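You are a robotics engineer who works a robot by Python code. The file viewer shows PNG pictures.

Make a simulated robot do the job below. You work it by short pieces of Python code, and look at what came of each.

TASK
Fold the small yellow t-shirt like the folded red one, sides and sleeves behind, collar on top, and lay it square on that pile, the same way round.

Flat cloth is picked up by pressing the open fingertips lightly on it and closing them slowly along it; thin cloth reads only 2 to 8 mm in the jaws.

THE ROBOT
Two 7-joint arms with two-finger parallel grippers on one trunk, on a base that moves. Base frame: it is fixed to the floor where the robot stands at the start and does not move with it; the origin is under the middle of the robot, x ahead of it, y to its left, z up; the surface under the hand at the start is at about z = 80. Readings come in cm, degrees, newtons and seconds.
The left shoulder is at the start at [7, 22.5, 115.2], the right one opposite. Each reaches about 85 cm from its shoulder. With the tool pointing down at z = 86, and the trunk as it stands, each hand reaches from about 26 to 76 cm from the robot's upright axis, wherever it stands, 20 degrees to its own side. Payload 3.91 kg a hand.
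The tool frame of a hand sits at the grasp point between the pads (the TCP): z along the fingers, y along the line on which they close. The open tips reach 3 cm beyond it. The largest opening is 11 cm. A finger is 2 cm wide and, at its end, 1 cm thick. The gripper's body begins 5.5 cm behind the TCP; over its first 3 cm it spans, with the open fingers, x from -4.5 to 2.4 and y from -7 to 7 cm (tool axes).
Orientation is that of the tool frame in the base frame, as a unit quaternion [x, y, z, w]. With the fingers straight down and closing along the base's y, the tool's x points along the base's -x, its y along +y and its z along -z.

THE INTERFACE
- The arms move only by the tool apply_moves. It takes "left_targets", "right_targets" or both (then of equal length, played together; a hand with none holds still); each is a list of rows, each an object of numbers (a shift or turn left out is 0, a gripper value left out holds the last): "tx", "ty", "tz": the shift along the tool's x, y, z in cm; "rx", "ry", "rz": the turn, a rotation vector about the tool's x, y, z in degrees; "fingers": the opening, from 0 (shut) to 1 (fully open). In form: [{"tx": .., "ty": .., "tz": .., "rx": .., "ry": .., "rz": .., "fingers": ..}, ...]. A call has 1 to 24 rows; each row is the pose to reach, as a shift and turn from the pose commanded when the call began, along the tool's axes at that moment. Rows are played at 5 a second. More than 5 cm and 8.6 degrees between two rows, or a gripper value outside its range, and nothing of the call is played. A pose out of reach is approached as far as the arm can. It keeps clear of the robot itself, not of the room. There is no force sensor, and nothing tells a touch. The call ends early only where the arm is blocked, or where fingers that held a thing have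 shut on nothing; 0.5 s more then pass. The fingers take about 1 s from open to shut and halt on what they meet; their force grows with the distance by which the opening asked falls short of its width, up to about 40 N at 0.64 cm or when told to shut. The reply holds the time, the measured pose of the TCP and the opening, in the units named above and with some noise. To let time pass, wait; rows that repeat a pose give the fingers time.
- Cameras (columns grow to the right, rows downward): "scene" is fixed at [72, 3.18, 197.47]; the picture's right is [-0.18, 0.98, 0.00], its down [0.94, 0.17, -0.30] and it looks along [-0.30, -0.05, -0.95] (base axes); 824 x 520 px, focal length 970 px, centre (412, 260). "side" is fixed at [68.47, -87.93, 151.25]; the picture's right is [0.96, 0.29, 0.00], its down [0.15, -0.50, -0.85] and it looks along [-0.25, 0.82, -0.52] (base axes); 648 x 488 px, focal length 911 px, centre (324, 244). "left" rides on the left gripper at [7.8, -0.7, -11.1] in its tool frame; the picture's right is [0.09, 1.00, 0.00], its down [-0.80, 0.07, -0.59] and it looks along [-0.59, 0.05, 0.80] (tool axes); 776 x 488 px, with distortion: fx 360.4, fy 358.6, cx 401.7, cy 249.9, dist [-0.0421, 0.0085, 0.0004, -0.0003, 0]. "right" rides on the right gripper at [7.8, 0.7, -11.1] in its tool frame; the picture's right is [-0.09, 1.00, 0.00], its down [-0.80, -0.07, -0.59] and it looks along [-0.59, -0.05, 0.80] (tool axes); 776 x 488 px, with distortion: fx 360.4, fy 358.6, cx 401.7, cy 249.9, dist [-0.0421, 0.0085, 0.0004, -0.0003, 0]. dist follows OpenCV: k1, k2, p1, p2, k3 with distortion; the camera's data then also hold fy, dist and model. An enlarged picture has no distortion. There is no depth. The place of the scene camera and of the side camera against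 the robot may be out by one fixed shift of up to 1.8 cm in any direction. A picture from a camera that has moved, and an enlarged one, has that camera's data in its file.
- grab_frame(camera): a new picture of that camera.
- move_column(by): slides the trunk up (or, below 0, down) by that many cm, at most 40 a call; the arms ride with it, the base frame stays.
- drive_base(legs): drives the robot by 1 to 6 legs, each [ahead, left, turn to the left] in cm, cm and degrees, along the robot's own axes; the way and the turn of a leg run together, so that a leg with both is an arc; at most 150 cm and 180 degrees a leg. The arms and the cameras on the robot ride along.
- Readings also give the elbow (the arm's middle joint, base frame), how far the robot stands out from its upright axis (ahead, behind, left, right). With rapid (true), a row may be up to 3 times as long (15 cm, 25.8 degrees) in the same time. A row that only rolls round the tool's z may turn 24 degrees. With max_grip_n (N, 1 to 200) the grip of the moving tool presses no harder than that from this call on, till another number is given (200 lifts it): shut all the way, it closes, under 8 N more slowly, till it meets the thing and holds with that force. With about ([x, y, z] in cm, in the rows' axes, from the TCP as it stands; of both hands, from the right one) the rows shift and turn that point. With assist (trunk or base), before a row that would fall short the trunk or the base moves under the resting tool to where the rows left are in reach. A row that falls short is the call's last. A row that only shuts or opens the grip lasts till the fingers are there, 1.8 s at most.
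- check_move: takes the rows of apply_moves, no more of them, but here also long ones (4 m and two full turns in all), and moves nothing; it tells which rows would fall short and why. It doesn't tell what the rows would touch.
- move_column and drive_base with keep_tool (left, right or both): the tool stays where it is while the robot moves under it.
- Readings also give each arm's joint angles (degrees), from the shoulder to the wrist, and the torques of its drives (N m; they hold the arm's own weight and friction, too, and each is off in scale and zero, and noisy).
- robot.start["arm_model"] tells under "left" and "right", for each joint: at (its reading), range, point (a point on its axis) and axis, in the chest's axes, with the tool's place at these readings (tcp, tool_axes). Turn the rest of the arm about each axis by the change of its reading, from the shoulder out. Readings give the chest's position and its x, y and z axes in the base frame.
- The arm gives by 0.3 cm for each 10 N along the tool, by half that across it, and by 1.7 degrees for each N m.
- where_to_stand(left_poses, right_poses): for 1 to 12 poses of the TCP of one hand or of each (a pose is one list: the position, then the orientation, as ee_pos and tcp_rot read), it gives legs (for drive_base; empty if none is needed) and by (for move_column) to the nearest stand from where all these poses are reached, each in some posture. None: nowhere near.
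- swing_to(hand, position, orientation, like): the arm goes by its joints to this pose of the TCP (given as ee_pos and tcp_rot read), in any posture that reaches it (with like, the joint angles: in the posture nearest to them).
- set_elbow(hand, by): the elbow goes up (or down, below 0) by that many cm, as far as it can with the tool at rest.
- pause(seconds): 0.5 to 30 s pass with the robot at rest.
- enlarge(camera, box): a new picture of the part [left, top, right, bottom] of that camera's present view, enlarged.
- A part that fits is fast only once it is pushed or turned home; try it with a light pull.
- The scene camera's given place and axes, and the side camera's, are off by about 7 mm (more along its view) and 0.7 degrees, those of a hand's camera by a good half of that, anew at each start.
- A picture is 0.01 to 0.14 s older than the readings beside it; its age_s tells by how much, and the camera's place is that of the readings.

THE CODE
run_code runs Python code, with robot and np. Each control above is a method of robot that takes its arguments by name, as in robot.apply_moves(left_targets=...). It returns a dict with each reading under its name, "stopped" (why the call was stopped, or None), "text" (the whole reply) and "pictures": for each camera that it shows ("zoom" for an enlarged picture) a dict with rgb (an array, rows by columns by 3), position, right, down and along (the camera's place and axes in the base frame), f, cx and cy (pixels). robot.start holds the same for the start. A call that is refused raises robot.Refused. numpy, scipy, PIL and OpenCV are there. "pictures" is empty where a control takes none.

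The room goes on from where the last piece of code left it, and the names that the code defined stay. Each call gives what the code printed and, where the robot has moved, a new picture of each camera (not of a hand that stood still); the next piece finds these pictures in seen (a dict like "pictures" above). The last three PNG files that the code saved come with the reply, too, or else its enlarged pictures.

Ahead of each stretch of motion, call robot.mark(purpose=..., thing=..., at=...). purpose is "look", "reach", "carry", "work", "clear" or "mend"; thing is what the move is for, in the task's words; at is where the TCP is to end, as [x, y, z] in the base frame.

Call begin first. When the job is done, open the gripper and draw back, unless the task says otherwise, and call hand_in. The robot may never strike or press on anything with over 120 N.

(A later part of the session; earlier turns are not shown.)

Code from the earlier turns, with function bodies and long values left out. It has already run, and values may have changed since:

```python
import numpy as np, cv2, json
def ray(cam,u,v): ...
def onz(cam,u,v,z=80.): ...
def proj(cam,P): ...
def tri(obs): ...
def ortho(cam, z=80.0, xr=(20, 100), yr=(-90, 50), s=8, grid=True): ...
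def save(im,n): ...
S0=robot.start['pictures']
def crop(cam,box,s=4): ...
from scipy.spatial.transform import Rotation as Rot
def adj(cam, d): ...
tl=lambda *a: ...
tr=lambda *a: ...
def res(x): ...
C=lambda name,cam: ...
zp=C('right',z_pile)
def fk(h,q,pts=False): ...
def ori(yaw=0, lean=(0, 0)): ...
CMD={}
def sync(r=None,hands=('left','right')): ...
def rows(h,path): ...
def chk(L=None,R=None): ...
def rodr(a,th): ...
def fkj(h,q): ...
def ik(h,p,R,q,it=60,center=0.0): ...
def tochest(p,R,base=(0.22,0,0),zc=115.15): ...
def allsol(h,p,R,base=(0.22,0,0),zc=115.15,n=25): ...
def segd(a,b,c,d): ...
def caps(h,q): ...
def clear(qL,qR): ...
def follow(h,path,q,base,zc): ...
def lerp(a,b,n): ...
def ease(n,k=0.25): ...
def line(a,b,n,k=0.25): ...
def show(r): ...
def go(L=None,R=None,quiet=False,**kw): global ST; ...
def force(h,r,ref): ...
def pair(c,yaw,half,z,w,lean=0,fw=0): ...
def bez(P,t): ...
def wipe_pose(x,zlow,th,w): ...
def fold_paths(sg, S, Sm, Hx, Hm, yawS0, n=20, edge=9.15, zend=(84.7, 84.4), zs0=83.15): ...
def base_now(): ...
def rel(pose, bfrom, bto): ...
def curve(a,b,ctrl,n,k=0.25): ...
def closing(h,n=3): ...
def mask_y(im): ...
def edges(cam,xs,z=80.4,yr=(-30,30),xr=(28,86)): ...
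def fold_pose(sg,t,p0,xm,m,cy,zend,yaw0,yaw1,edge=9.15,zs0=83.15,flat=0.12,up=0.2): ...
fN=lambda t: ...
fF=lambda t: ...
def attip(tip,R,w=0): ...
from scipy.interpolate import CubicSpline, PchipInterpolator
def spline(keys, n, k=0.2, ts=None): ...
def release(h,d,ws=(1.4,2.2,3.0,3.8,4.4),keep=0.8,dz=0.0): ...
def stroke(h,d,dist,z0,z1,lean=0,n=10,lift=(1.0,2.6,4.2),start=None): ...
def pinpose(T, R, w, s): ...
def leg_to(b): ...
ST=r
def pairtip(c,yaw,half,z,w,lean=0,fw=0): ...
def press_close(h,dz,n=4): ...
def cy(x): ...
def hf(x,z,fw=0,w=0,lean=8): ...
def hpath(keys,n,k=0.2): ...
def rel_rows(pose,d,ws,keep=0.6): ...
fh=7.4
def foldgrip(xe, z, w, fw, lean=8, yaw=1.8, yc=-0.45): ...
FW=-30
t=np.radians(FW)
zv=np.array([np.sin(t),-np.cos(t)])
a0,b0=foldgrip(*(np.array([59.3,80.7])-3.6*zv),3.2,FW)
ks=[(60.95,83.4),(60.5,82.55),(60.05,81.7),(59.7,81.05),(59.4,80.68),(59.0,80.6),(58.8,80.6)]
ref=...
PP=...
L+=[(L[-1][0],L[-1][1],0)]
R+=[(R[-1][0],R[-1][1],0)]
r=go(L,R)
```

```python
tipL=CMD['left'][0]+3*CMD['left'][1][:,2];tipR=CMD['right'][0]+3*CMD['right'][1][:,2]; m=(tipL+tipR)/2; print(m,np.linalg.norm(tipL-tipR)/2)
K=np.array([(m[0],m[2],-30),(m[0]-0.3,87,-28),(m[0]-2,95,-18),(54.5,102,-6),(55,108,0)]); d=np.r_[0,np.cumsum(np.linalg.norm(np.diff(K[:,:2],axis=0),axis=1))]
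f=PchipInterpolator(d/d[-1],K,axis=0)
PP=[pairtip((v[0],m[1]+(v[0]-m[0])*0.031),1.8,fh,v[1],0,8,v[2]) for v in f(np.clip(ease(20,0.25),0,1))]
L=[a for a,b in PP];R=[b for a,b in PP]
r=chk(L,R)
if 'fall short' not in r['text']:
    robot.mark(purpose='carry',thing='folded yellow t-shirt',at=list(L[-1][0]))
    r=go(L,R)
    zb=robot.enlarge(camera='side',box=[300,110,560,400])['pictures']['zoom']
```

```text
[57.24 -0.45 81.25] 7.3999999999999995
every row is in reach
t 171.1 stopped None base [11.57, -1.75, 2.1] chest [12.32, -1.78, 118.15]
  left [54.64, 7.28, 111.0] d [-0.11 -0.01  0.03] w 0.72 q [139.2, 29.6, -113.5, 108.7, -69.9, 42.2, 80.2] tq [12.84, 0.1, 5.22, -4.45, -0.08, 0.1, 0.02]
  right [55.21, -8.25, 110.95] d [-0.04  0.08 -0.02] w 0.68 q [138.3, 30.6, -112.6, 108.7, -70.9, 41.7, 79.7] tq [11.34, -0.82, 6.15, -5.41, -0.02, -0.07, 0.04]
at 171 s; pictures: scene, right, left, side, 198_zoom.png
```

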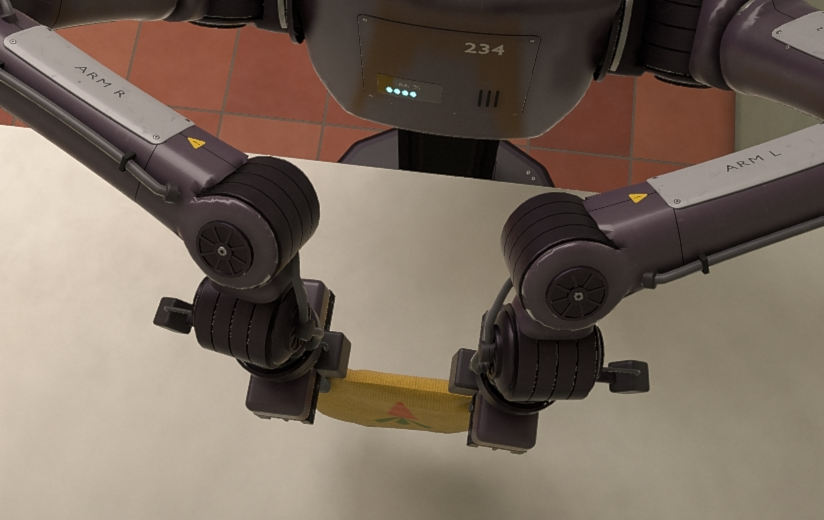

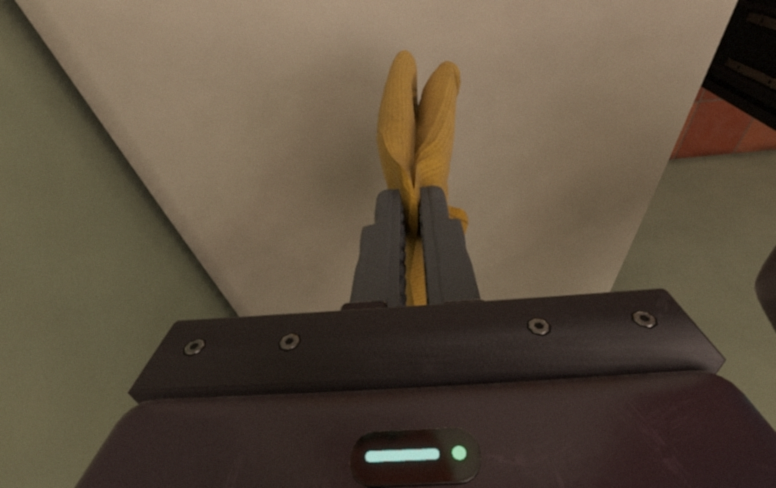

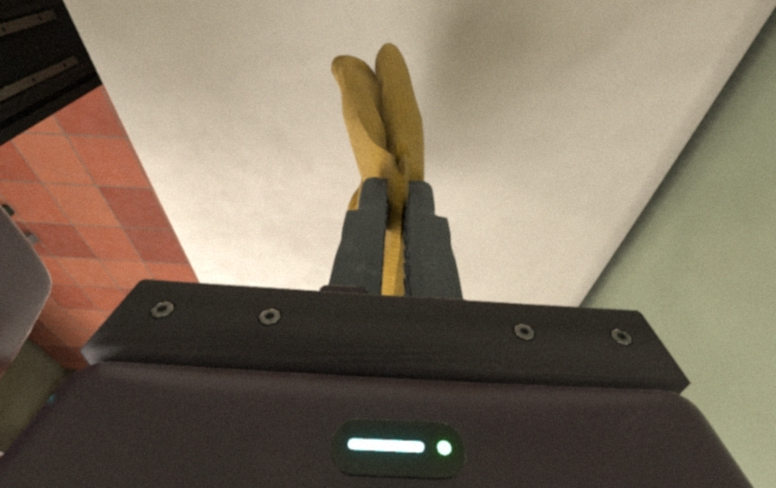

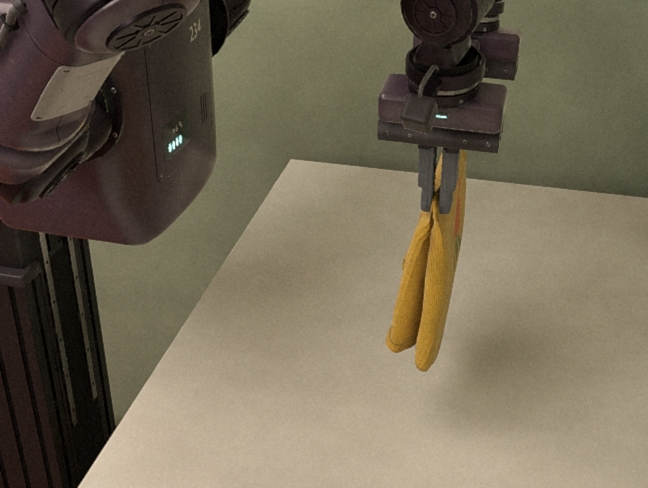

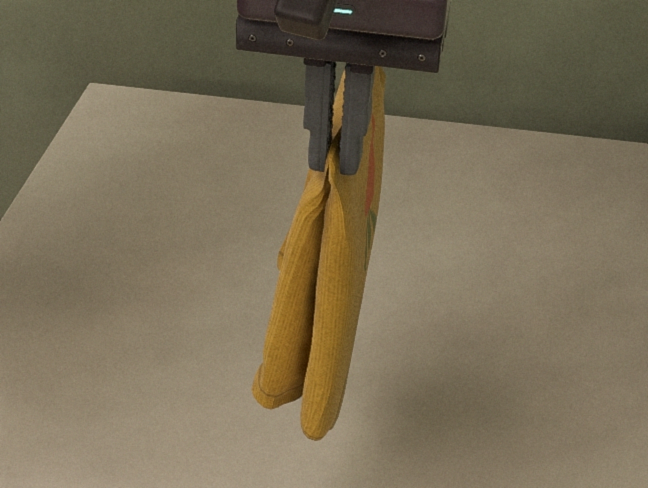

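```python
P18=dict(seen)
cs=C('side',zb);cl=C('left',seen['left']);cr=C('right',seen['right'])
print('shoulder R',tri([(cs,316,439),(cr,404,51)]),'hem R',tri([(cs,262,403),(cr,452,63)]))
print('L side',onz(cl,388,44,89.5),onz(cl,337,60,91))
B4=(11.2,-61.3,-11.5)
before={h:[np.array(CMD[h][0]),CMD[h][1],0] for h in CMD}; b0_=base_now()
robot.mark(purpose='carry',thing='folded yellow t-shirt',at=list(rel(before['left'],b0_,B4)[0]))
r=robot.drive_base(legs=[leg_to(B4)]); ST=r
for h in CMD: CMD[h]=list(rel(before[h],b0_,base_now()))
show(r); print(r['text'])
```

```text
shoulder R (array([55.22, -9.1 , 88.29]), [0.31985119839230003, 0.31985119839230547]) hem R (array([51.43, -8.44, 89.92]), [0.3000376917592842, 0.30003769175928185])
L side [53.39  8.39 89.5 ] [49.62  7.16 91.  ]
t 175.1 stopped None base [11.05, -61.38, -12.2] chest [11.62, -61.35, 118.15]
  left [54.87, -62.75, 110.96] d [-0.26  0.53 -0.01] w 0.72 q [139.1, 30.0, -113.4, 108.9, -69.8, 42.0, 80.4] tq [12.42, -0.17, 5.71, -4.38, 0.16, 0.07, 0.06]
  right [51.68, -78.01, 110.94] d [-0.07  0.54 -0.03] w 0.68 q [138.3, 30.6, -112.5, 109.0, -70.8, 41.3, 79.9] tq [11.48, -0.07, 5.73, -5.21, -0.11, -0.08, 0.05]
time_s: 175.1
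left_ee_pos: [54.87, -62.75, 110.96]
left_tcp_rot: [0.776, 0.627, -0.055, 0.044]
left_width: 0.72
left_joint angles: [139.1, 30.0, -113.4, 108.9, -69.8, 42.0, 80.4]
left_joint torques: [12.42, -0.17, 5.71, -4.38, 0.16, 0.07, 0.06]
left_elbow: [43.3, -31.5, 138.0]
right_ee_pos: [51.68, -78.01, 110.94]
right_tcp_rot: [-0.628, 0.775, 0.043, 0.055]
right_width: 0.68
right_joint angles: [138.3, 30.6, -112.5, 109.0, -70.8, 41.3, 79.9]
right_joint torques: [11.48, -0.07, 5.73, -5.21, -0.11, -0.08, 0.05]
right_elbow: [28.4, -102.1, 137.7]
trunk travel left (down, up): [-67.7, 26.3]
robot x, y, heading: [11.05, -61.38, -12.2]
stands out: [49.0, 26.0, 43.0, 43.0]
chest position: [11.62, -61.35, 118.15]
chest axes: [[0.9779, -0.2092, -0.0039], [0.2092, 0.9779, -0.0011], [0.004, 0.0002, 1.0]]
at 175 s; pictures: scene, right, left, side
```

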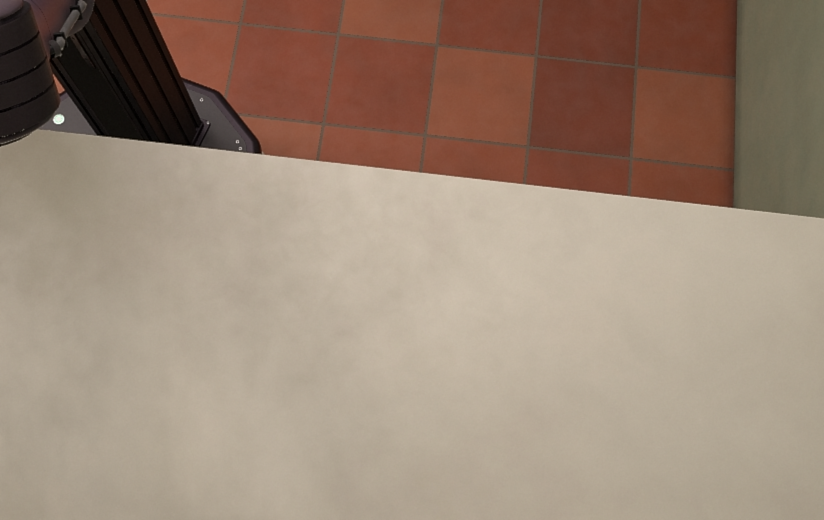

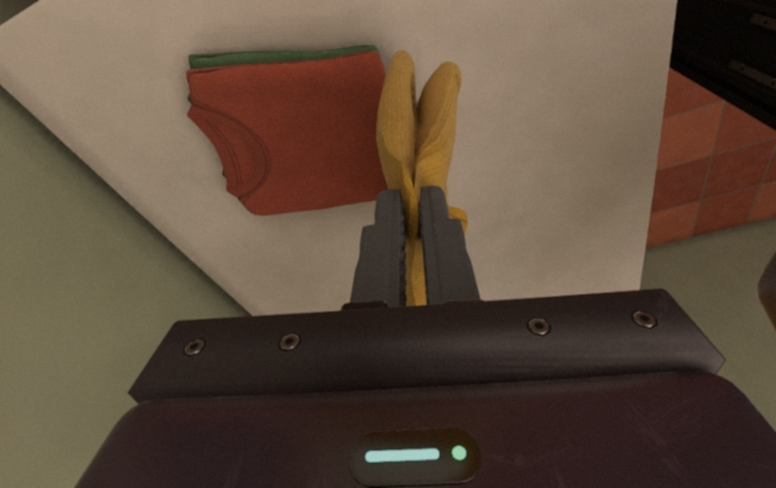

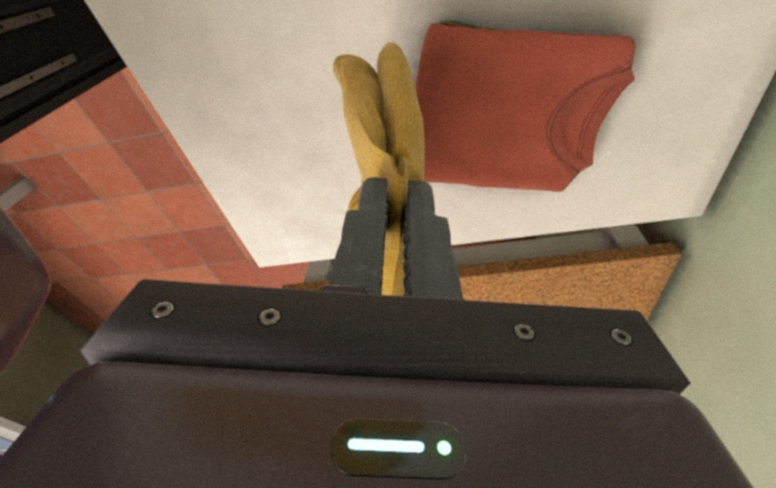

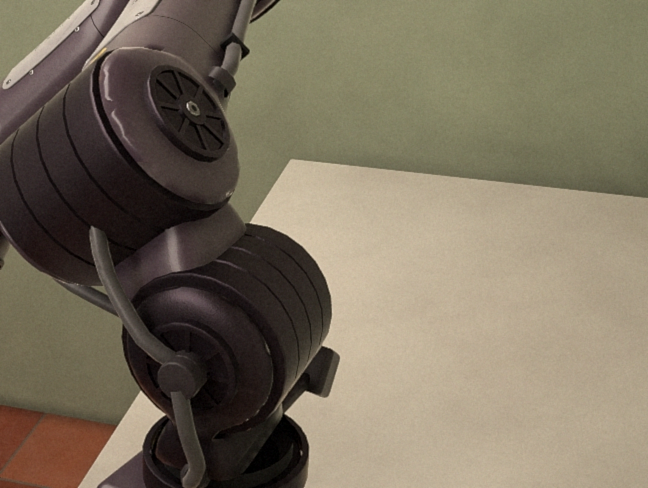

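```python
P19=dict(seen)
zr=robot.enlarge(camera='right',box=[165,25,485,235])['pictures']['zoom']
zl=robot.enlarge(camera='left',box=[325,5,655,215])['pictures']['zoom']
print({k:v for k,v in zr.items() if k!='rgb'})
```

```text
{'position': array([ 48.97, -87.27, 120.81]), 'right': array([-0.96,  0.29,  0.01]), 'down': array([0.22, 0.68, 0.7 ]), 'along': array([ 0.2 ,  0.67, -0.71]), 'f': 805.0, 'cx': 565.6, 'cy': 520.8, 'age_s': 0.094}
at 176 s; pictures: 202_zoom.png, 203_zoom.png
```

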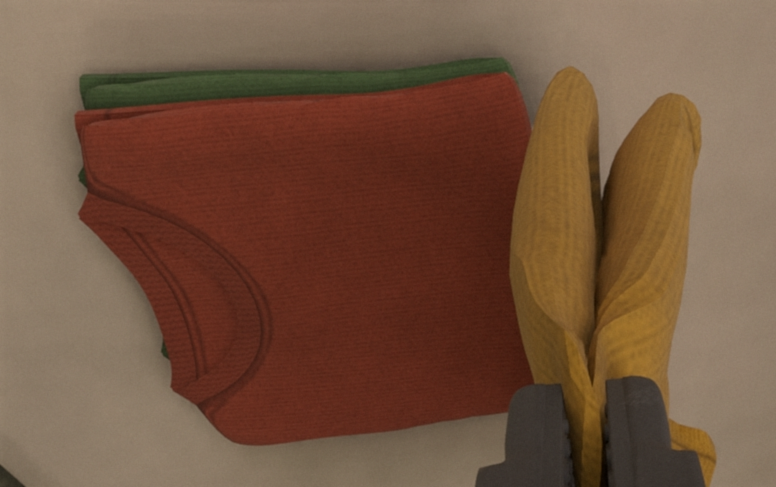

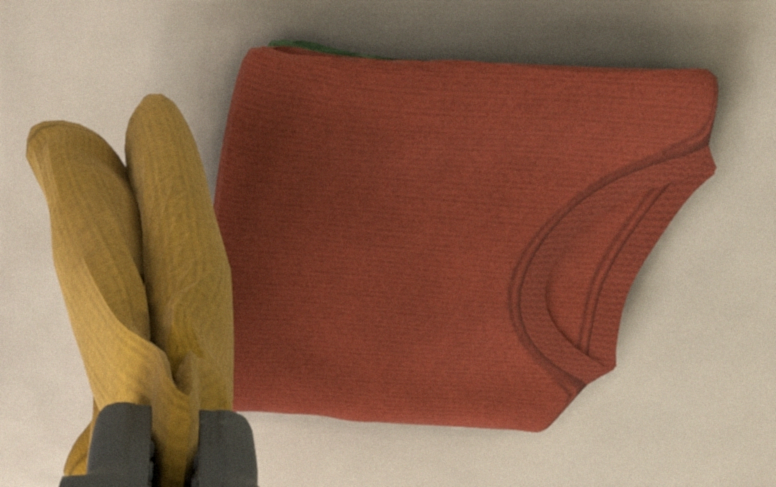

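```python
cr=C('right',zr);cl=C('left',zl)
pts={'tipR':[(cr,79,215),(cl,616,367),(zp,243,393)],'tipL':[(cr,172,388),(cl,715,172),(zp,394,404)],'neck':[(cr,272,318),(cl,508,290)],
'shR':[(cr,84,125),(cl,545,429)],'shL':[(cr,240,443),(cl,714,74)],'nearL':[(cl,250,50),(zp,340,147)],'nearR':[(cr,510,74),(zp,0,115)]}
for k,o in pts.items(): print(k,*tri(o[:2]), tri(o)[0])
print('green R',onz(cr,80,75,80.4),onz(cr,507,58,81))
save(np.hstack([ortho(cr,84,xr=(48,84),yr=(-88,-54),s=18),ortho(cl,84,xr=(48,84),yr=(-88,-54),s=18)]),'a.png')
```

```text
tipR [ 75.96 -78.67  82.81] [0.028658248815698534, 0.028658248815727205] [ 75.93 -78.66  82.96]
tipL [ 77.75 -68.96  82.97] [0.008775483734718877, 0.008775483734745144] [ 77.85 -68.93  82.96]
neck [ 68.66 -72.22  85.52] [0.011326172303621576, 0.011326172303645087] [ 68.66 -72.22  85.52]
shR [ 72.77 -82.03  83.18] [0.09890495494354794, 0.09890495494355175] [ 72.77 -82.03  83.18]
shL [ 75.99 -64.76  83.6 ] [0.06724128668969787, 0.06724128668971453] [ 75.99 -64.76  83.6 ]
nearL [ 57.88 -61.66  83.11] [0.3915159702589639, 0.3915159702589916] [ 57.88 -61.66  83.11]
nearR [ 54.35 -78.29  83.32] [0.2180689778966157, 0.21806897789663224] [ 54.35 -78.29  83.32]
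green R [ 73.08 -83.44  80.4 ] [ 54.35 -78.42  81.  ]
at 176 s; pictures: a.png
```

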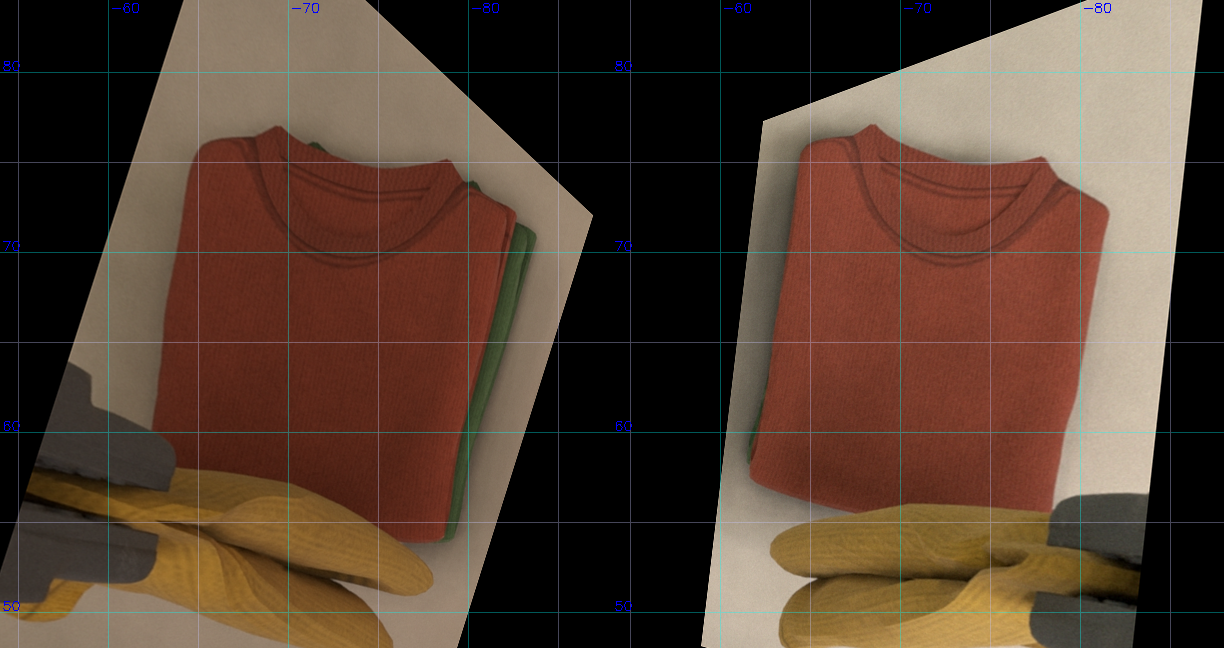

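```python
r=robot.grab_frame(camera='left'); print({k:r[k] for k in r if 'ee_pos' in k or 'rot' in k or 'heading' in k})
if 'left_ee_pos' in r: ST=r
sync(ST)
PSI=-10.7; O=np.array([56.1,-70.05]); av=np.array([np.cos(np.radians(PSI)),np.sin(np.radians(PSI))]); nv=np.array([-av[1],av[0]])
def topile(P): P=np.array(P); return np.array([(P[:2]-O)@av,(P[:2]-O)@nv,P[2]])
def ph(s,z,fw,lat=0.0,yaw=PSI,w=0): return pairtip(O+av*s+nv*lat,yaw,fh,z,w,8,fw)
def ppath(keys,n,k=0.25):
    K=np.array(keys,float); d=np.r_[0,np.cumsum(np.linalg.norm(np.diff(K[:,:2],axis=0),axis=1))]
    f=PchipInterpolator(d/d[-1],K,axis=0); PP=[ph(*v) for v in f(np.clip(ease(n,k),0,1))]
    return [a for a,b in PP],[b for a,b in PP]
tL=CMD['left'][0]+3*CMD['left'][1][:,2];tR=CMD['right'][0]+3*CMD['right'][1][:,2]
m=topile((tL+tR)/2); y0=np.degrees(np.arctan2(-(tL-tR)[0],(tL-tR)[1])); print(m,y0,np.linalg.norm(tL-tR)/2)
L,R=ppath([(m[0],m[2],0,m[1],y0),(8,109,6,0,PSI),(19,108.3,14,0,PSI),(24.5,104,18,0,PSI)],22,0.35)
L2,R2=ppath([(24.5,104,18),(22,101.7,20),(17.5,100,24),(13,97.5,30),(8,93,37),(3.7,88.8,43),(0.6,86,47),(-4,87,47)],12)
r=chk(L[1::2]+L2,R[1::2]+R2)
```

```text
{}
[ -2.71  -0.85 107.98] -11.757539042206334 7.375299511599072
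every row is in reach
at 176 s; pictures: scene, side
```

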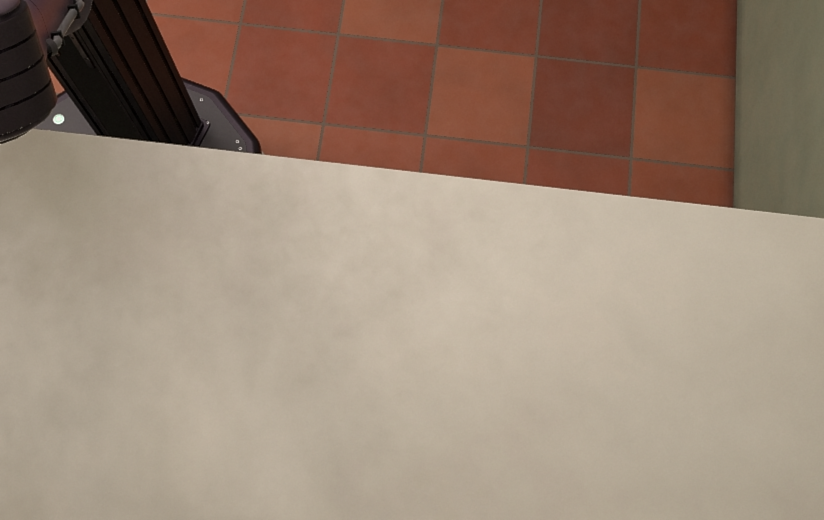

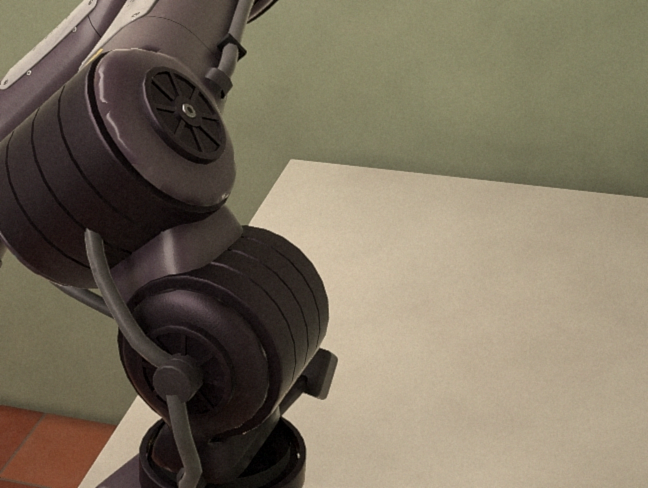

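```python
def pose_from_cam(h):
    c=robot.grab_frame(camera=h)['pictures'][h]; c0=S0[h]
    M=lambda c:Rot.from_matrix(np.stack([c['right'],c['down'],c['along']],1)).as_matrix()
    p0=np.array(robot.start[h+'_ee_pos']);R0_=Rot.from_quat(robot.start[h+'_tcp_rot']).as_matrix()
    D=M(c)@M(c0).T; Rn=D@R0_
    return np.array(c['position'])-Rn@np.array([7.8,-0.7 if h=='left' else 0.7,-11.1]),Rn
for h in CMD:
    p,Rn=pose_from_cam(h); print(h,p,p-CMD[h][0],np.degrees(Rot.from_matrix(Rn@CMD[h][1].T).as_rotvec())); CMD[h][0]=p;CMD[h][1]=Rn
tL=CMD['left'][0]+3*CMD['left'][1][:,2];tR=CMD['right'][0]+3*CMD['right'][1][:,2]
m=topile((tL+tR)/2); y0=np.degrees(np.arctan2(-(tL-tR)[0],(tL-tR)[1])); print(m,y0,np.linalg.norm(tL-tR)/2)
L,R=ppath([(m[0],m[2],0,m[1],y0),(8,109,6,0,PSI),(19,108.3,14,0,PSI),(24,104,18,0,PSI)],22,0.35)
robot.mark(purpose='carry',thing='folded yellow t-shirt onto the pile',at=list(ph(0.6,86,47)[0][0]))
r=go(L,R)
```

```text
left [ 54.95 -62.86 110.99] [ 0.08 -0.11  0.03] [ 0.04  0.01 -0.1 ]
right [ 51.62 -78.34 110.92] [-0.06 -0.33 -0.02] [ 0.1   0.03 -0.14]
[ -2.66  -1.06 107.98] -12.120680186284662 7.49581124882281
t 180.3 stopped None base [11.05, -61.39, -12.2] chest [11.79, -61.52, 118.13]
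  left [80.15, -66.69, 106.81] d [-0.07 -0.03 -0.01] w 0.72 q [121.8, 9.5, -128.3, 60.2, -57.2, 33.0, 59.0] tq [20.17, 2.03, 4.51, -4.67, 0.33, -0.31, 0.09]
  right [77.45, -81.79, 106.83] d [0.13 0.22 0.01] w 0.65 q [120.0, 4.8, -127.7, 55.0, -57.1, 34.9, 57.2] tq [18.08, 0.44, 4.49, -6.61, 0.4, -0.25, 0.01]
at 180 s; pictures: scene, right, left, side
```

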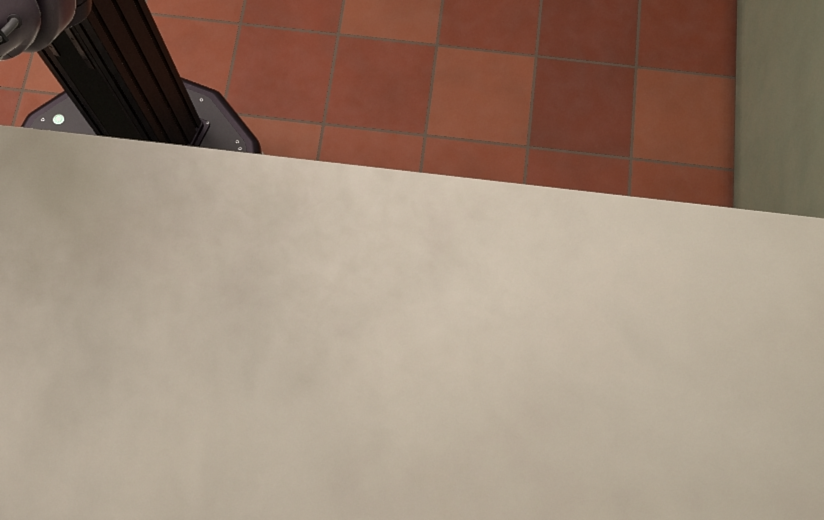

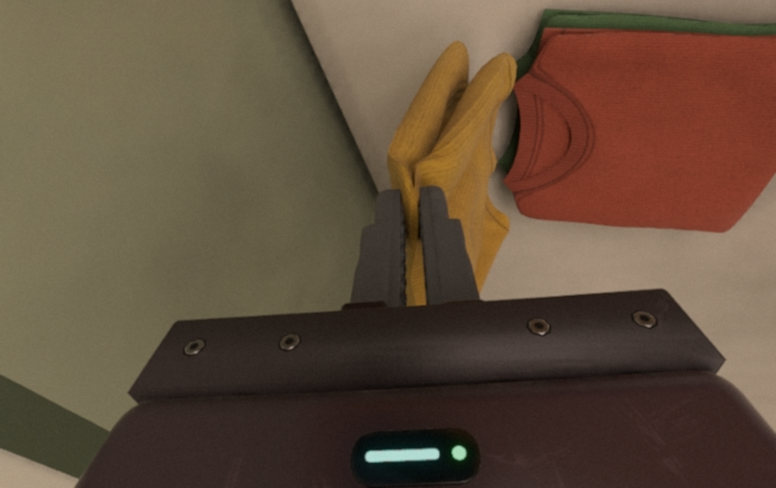

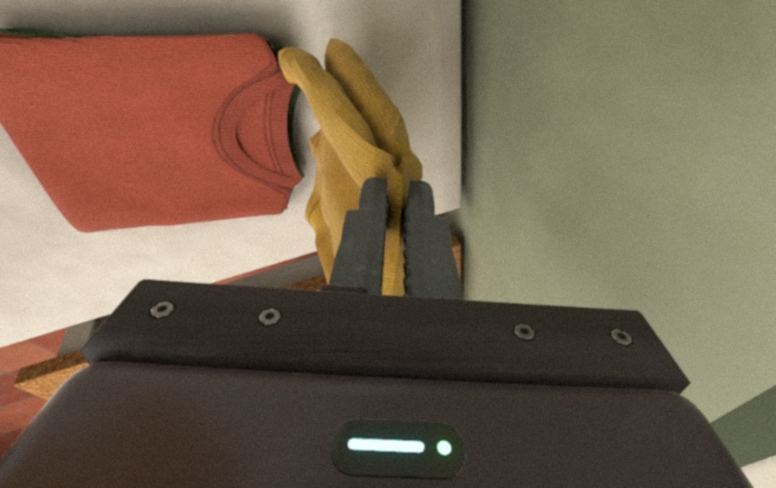

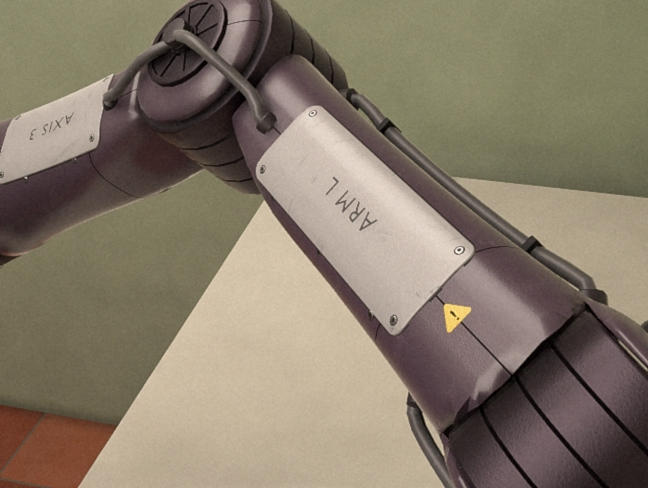

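```python
P20=dict(seen)
cl=C('left',seen['left']);cr=C('right',seen['right'])
for k,o in {'hemL':[(cl,281,52),(cr,509,222)],'hemR':[(cr,512,57),(cl,306,213)],'hem mid':[(cr,496,165),(cl,309,142)],'red tipR':[(cr,514,84),(cl,302,177)],'red neck':[(cr,594,136),(cl,214,128)]}.items():
    P,e=tri(o); print(k,topile(P),np.round(e,2))
print('shoulders',topile(onz(cl,334,39,84.6)),topile(onz(cr,459,42,84.3)))
robot.enlarge(camera='right',box=[360,10,640,300]);robot.enlarge(camera='left',box=[180,10,460,300])
```

```text
hemL [20.18  8.12 85.72] [0.11 0.11]
hemR [21.21 -7.88 85.17] [0.05 0.05]
hem mid [21.83  1.   86.38] [0.04 0.04]
red tipR [21.13 -4.95 82.74] [0.08 0.08]
red neck [13.58  0.2  81.42] [0.16 0.16]
shoulders [24.42  8.83 84.6 ] [25.52 -8.82 84.3 ]
at 181 s; pictures: 211_zoom.png, 212_zoom.png
```

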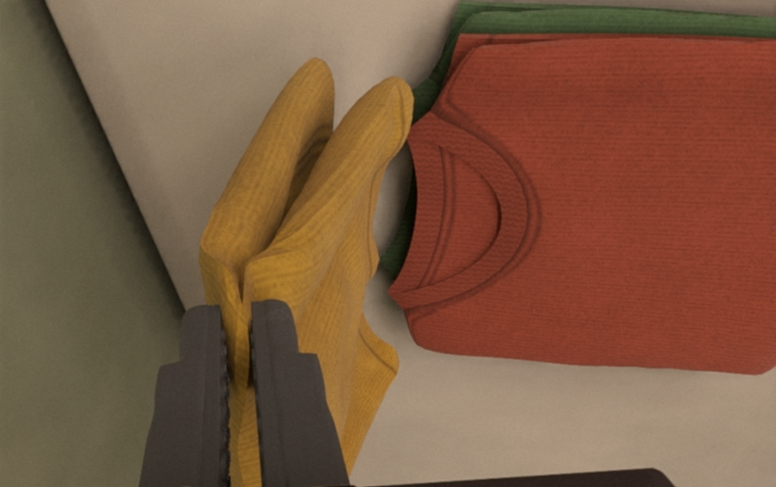

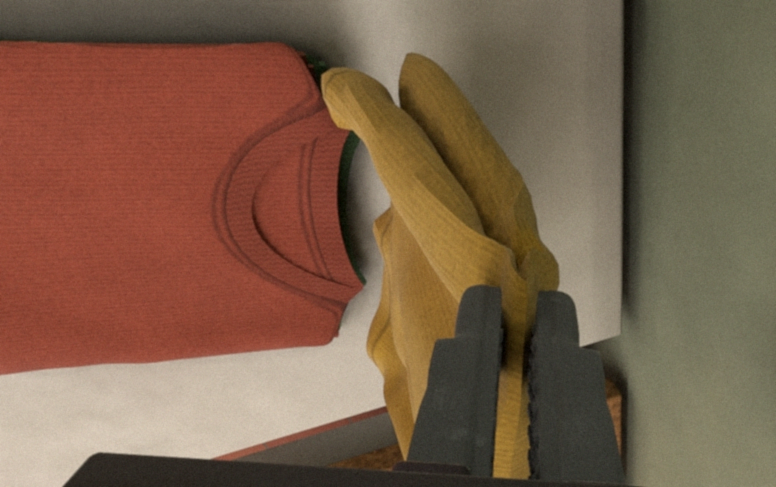

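```python
L,R=ppath([(24,104,18),(21.7,101.9,20),(17.5,99.3,25),(12.5,96,31)],14,0.25)
robot.mark(purpose='carry',thing='folded yellow t-shirt onto the pile',at=list(ph(0.6,86,47)[0][0]))
r=go(L,R)
zr=robot.enlarge(camera='right',box=[280,0,640,300])['pictures']['zoom'];zl=robot.enlarge(camera='left',box=[180,0,540,300])['pictures']['zoom']
```

```text
t 184.2 stopped None base [11.05, -61.39, -12.2] chest [11.67, -61.49, 118.13]
  left [68.26, -64.43, 98.52] d [-0.06 -0.01 -0.02] w 0.72 q [122.4, 29.6, -123.4, 107.8, -51.5, -7.0, 77.8] tq [16.07, -0.19, 6.62, -2.98, 0.19, -0.37, 0.02]
  right [65.5, -79.54, 98.54] d [ 0.08  0.21 -0.  ] w 0.65 q [120.5, 26.4, -121.4, 105.1, -51.1, -6.4, 76.4] tq [14.24, -0.87, 7.34, -4.08, 0.17, -0.4, -0.01]
at 184 s; pictures: scene, right, left, side, 214_zoom.png, 215_zoom.png
```

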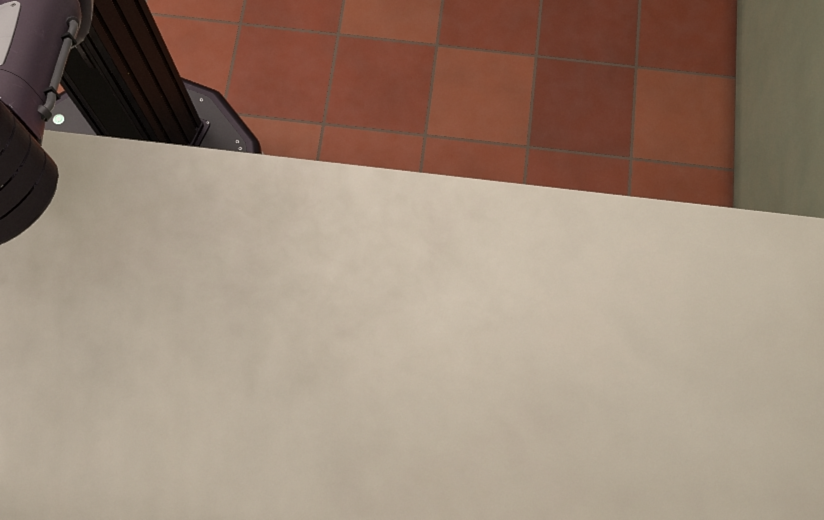

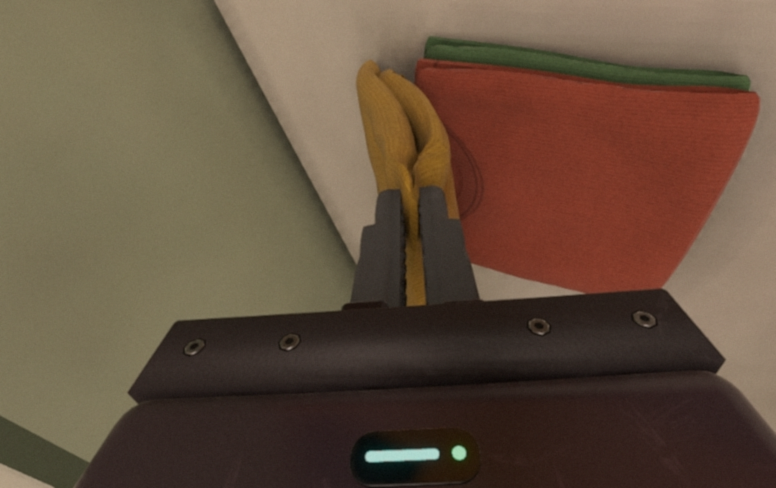

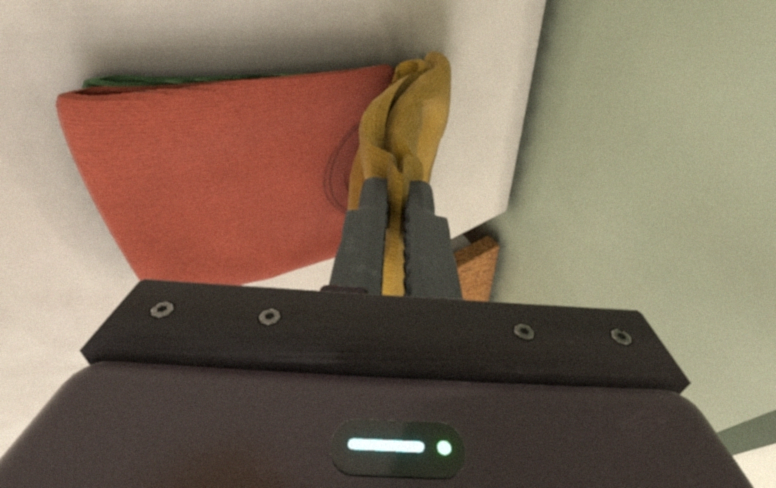

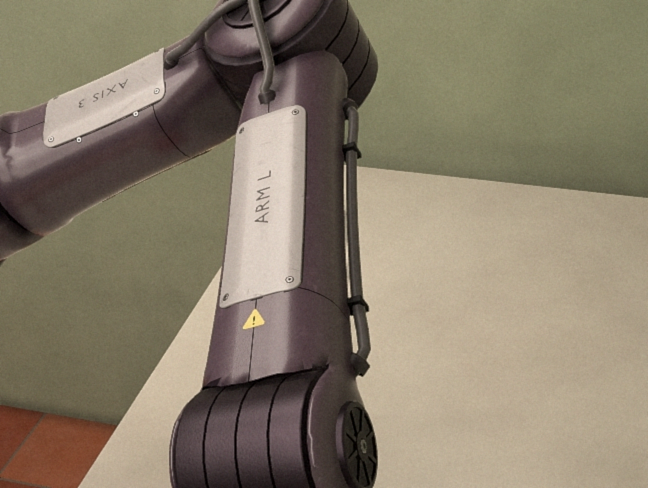

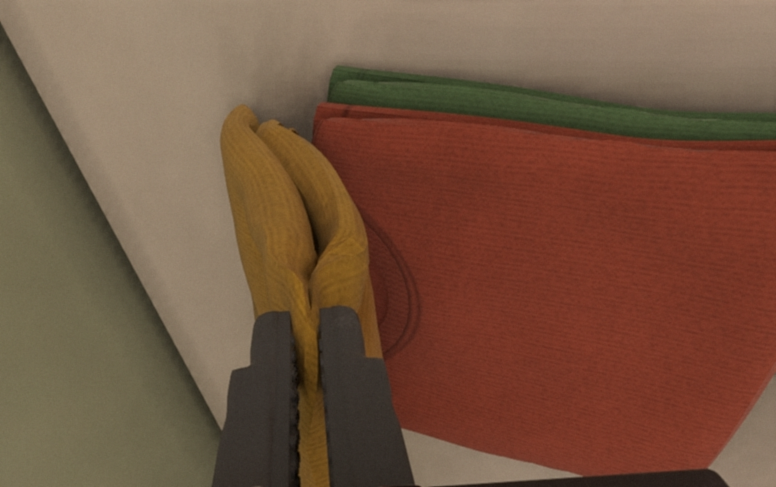

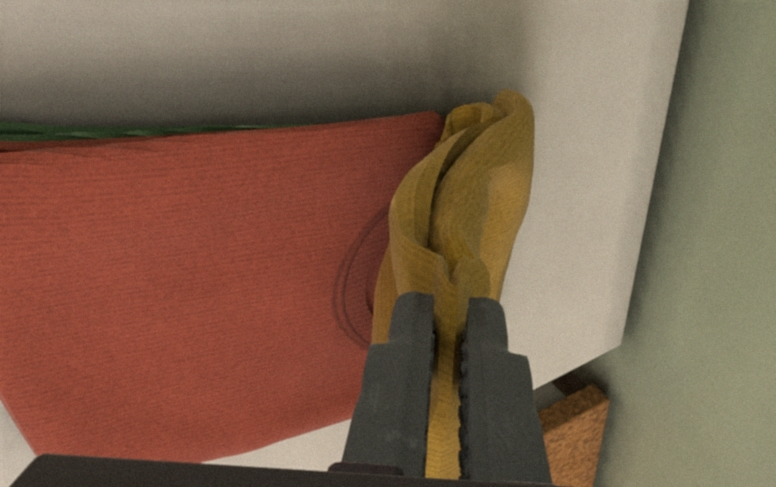

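```python
L,R=ppath([(12.5,96,31),(8,92.6,37),(4,88.8,43),(1.0,85.9,47)],14,0.25)
robot.mark(purpose='carry',thing='folded yellow t-shirt onto the pile',at=list(L[-1][0]))
r=go(L,R)
zr=robot.enlarge(camera='right',box=[180,0,620,300])['pictures']['zoom'];zl=robot.enlarge(camera='left',box=[200,0,640,300])['pictures']['zoom']
```

```text
t 187.3 stopped None base [11.05, -61.39, -12.2] chest [11.59, -61.49, 118.17]
  left [56.31, -62.21, 87.92] d [-0.07 -0.02  0.  ] w 0.72 q [103.7, 28.3, -127.6, 129.6, -53.1, -56.7, 92.7] tq [13.07, 1.12, 4.81, 1.79, -0.04, -0.52, 0.02]
  right [53.52, -77.34, 87.91] d [ 0.03  0.13 -0.01] w 0.65 q [105.7, 24.4, -129.2, 127.9, -49.1, -54.8, 91.2] tq [10.59, -1.08, 5.03, 0.67, -0.02, -0.53, 0.02]
at 187 s; pictures: scene, right, left, side, 218_zoom.png, 219_zoom.png
```

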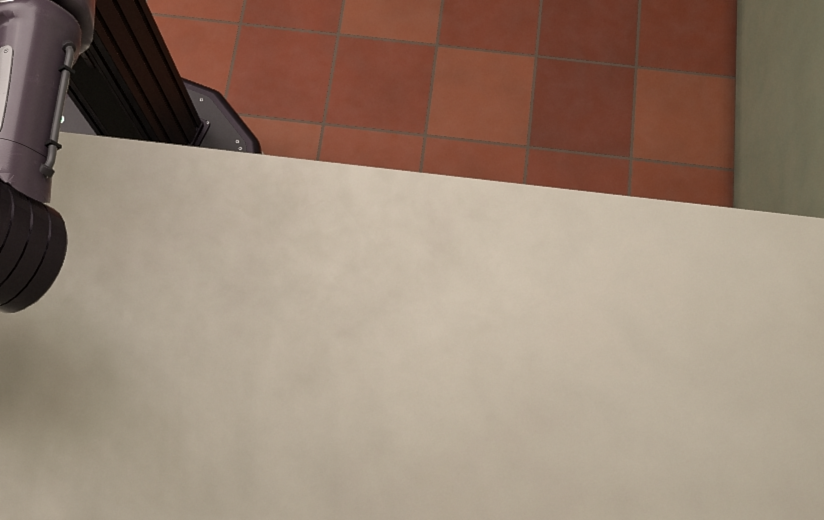

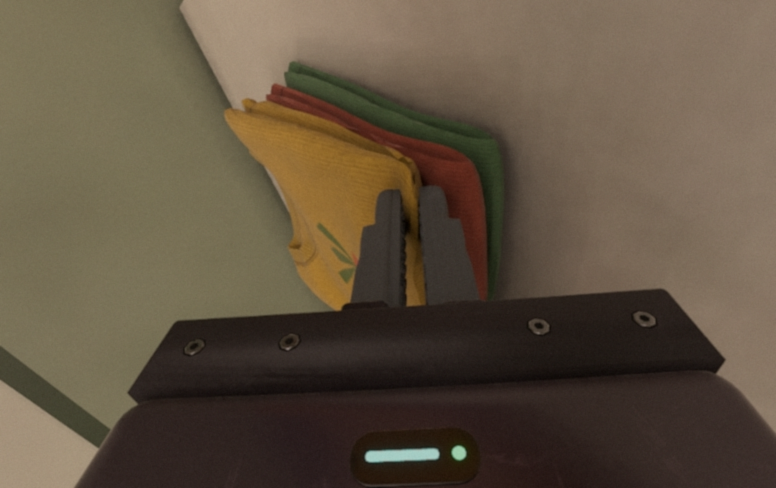

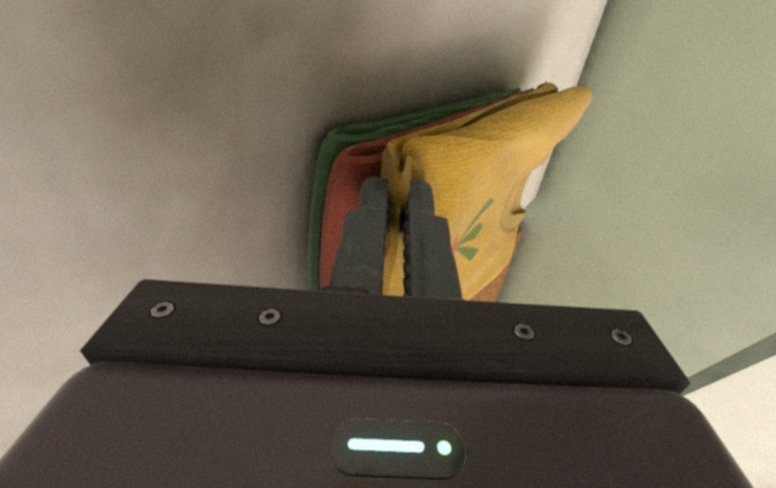

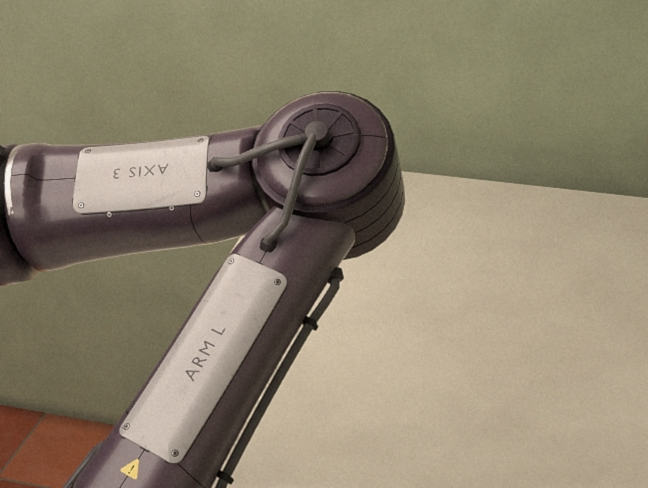

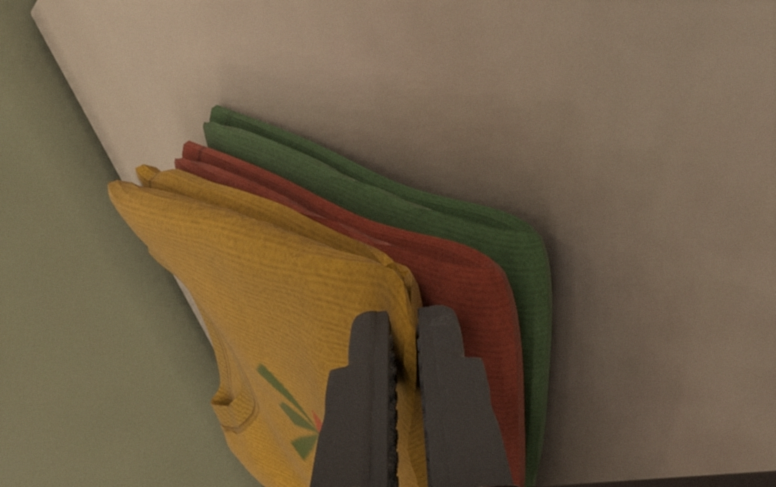

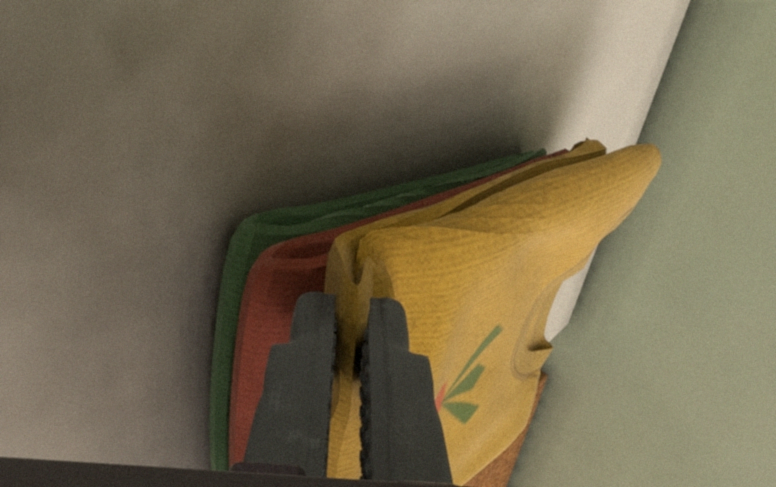

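```python
P21=dict(seen)
cr=C('right',zr);cl=C('left',zl)
for k,o in {'leaf mid':[(cr,281,403),(cl,481,368)],'leaf L':[(cr,295,450),(cl,500,327)],'leaf R':[(cr,259,366),(cl,473,412)],'shR':[(cr,109,186),(cl,527,432)],'shL':[(cl,658,150),(cr,232,452)]}.items():
    P,e=tri(o); print(k,topile(P),np.round(e,2))
def onlat(cam,u,v,lat):
    o,d=ray(cam,u,v); t=(lat-(o[:2]-O)@nv)/(d[:2]@nv); return topile(o+t*d)
for nm_,cam,u,v,lats in [('y shR',cr,109,186,(-8.5,-9.2,-10)),('y hemR',cr,140,167,(-8,-9)),('red shR',cr,185,143,(-8.7,)),('red nearR',cr,497,262,(-8.5,)),('green nearR',cr,540,232,(-8.7,)),('y shL',cl,658,150,(8.5,9.2,10)),('y hemL',cl,600,142,(8,9)),('red nearL',cl,258,256,(8.6,)),('green nearL',cl,238,220,(8.8,)),('y tipL',cr,212,402,(5.3,)),('y tipR',cl,552,347,(-5.5,))]:
    print(nm_,[onlat(cam,u,v,l) for l in lats])
```

```text
leaf mid [11.06  0.94 85.83] [0. 0.]
leaf L [10.58  3.71 86.2 ] [0.03 0.03]
leaf R [11.09 -1.65 86.21] [0.04 0.04]
shR [19.8  -8.39 86.65] [0.25 0.25]
shL [19.62  9.7  86.68] [0.22 0.22]
y shR [array([19.38, -8.5 , 86.5 ]), array([17.01, -9.2 , 87.12]), array([ 14.31, -10.  ,  87.83])]
y hemR [array([21.97, -8.  , 83.97]), array([18.49, -9.  , 85.09])]
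red shR [array([20.37, -8.7 , 81.88])]
red nearR [array([ 0.14, -8.5 , 82.59])]
green nearR [array([-0.07, -8.7 , 80.86])]
y shL [array([24.4 ,  8.5 , 85.18]), array([21.6 ,  9.2 , 85.92]), array([18.39, 10.  , 86.77])]
y hemL [array([23.89,  8.  , 82.33]), array([20.17,  9.  , 83.65])]
red nearL [array([ 0.12,  8.6 , 82.88])]
green nearL [array([ 0.7 ,  8.8 , 81.22])]
y tipL [array([19.74,  5.3 , 86.58])]
y tipR [array([25.51, -5.5 , 84.35])]
at 187 s; pictures: none, as the robot has not moved
```

```python
def relpose(s,z,w,fw=47,lat=-0.3):
    t=np.radians(fw); u=np.array([np.cos(t),np.sin(t)]); c=np.array([s,z])+u*(max(w,0.7)-0.7)/2*0.85
    return ph(c[0],c[1],fw,lat,PSI,w)
PP=[ph(0.92,85.65,47,-0.1),ph(0.8,85.3,47,-0.22),ph(0.75,85.1,47,-0.3)]
robot.mark(purpose='carry',thing='folded yellow t-shirt onto the pile',at=list(PP[-1][0][0]))
QQ=[relpose(*a) for a in [(0.75,85.1,1.5),(0.7,85.1,2.4),(0.5,85.1,3.3),(0.1,85.1,4.2),(-0.6,85.1,5),(-1.5,85.2,5),(-2.5,85.5,5),(-3.4,86.3,5)]]
end=pairtip(O+av*2+nv*0,PSI,11,101,7,8,12)
L=[a for a,b in QQ];R=[b for a,b in QQ]
L+=curve(L[-1],end[0],[L[-1][0]+np.r_[-av*2,6]],14,0.2);R+=curve(R[-1],end[1],[R[-1][0]+np.r_[-av*2,6]],14,0.2)
r=chk([PP[-1][0]]+L,[PP[-1][1]]+R)
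if 'fall short' not in r['text']:
    r=go([a for a,b in PP],[b for a,b in PP])
    robot.mark(purpose='clear',thing='folded yellow t-shirt',at=list(L[-1][0]))
    r=go(L,R)
```

```text
every row is in reach
t 188.4 stopped None base [11.05, -61.39, -12.2] chest [11.52, -61.42, 118.19]
  left [56.08, -62.34, 87.23] d [0.   0.1  0.11] w 0.72 q [102.2, 27.4, -127.9, 128.7, -52.8, -58.4, 92.8] tq [10.84, -0.27, 3.76, 2.44, 0.05, 0.36, 0.1]
  right [53.27, -77.51, 87.29] d [0.08 0.21 0.17] w 0.68 q [105.2, 24.6, -130.8, 127.8, -46.4, -56.3, 89.4] tq [9.09, -0.65, 3.68, 0.95, -0.2, 0.17, 0.06]
t 193.4 stopped None base [11.04, -61.39, -12.2] chest [11.6, -61.47, 118.1]
  left [59.44, -59.08, 103.89] d [-0.13  0.01 -0.02] w 6.99 q [124.5, 42.2, -108.2, 116.2, -72.3, 15.0, 76.7] tq [12.72, -1.37, 6.37, -2.34, 0.2, -0.19, 0.12]
  right [55.36, -81.35, 103.91] d [0.02 0.17 0.  ] w 6.99 q [123.2, 38.3, -107.3, 113.3, -71.6, 15.5, 75.3] tq [11.44, -2.09, 7.21, -3.41, 0.27, -0.31, 0.11]
at 193 s; pictures: scene, right, left, side
```

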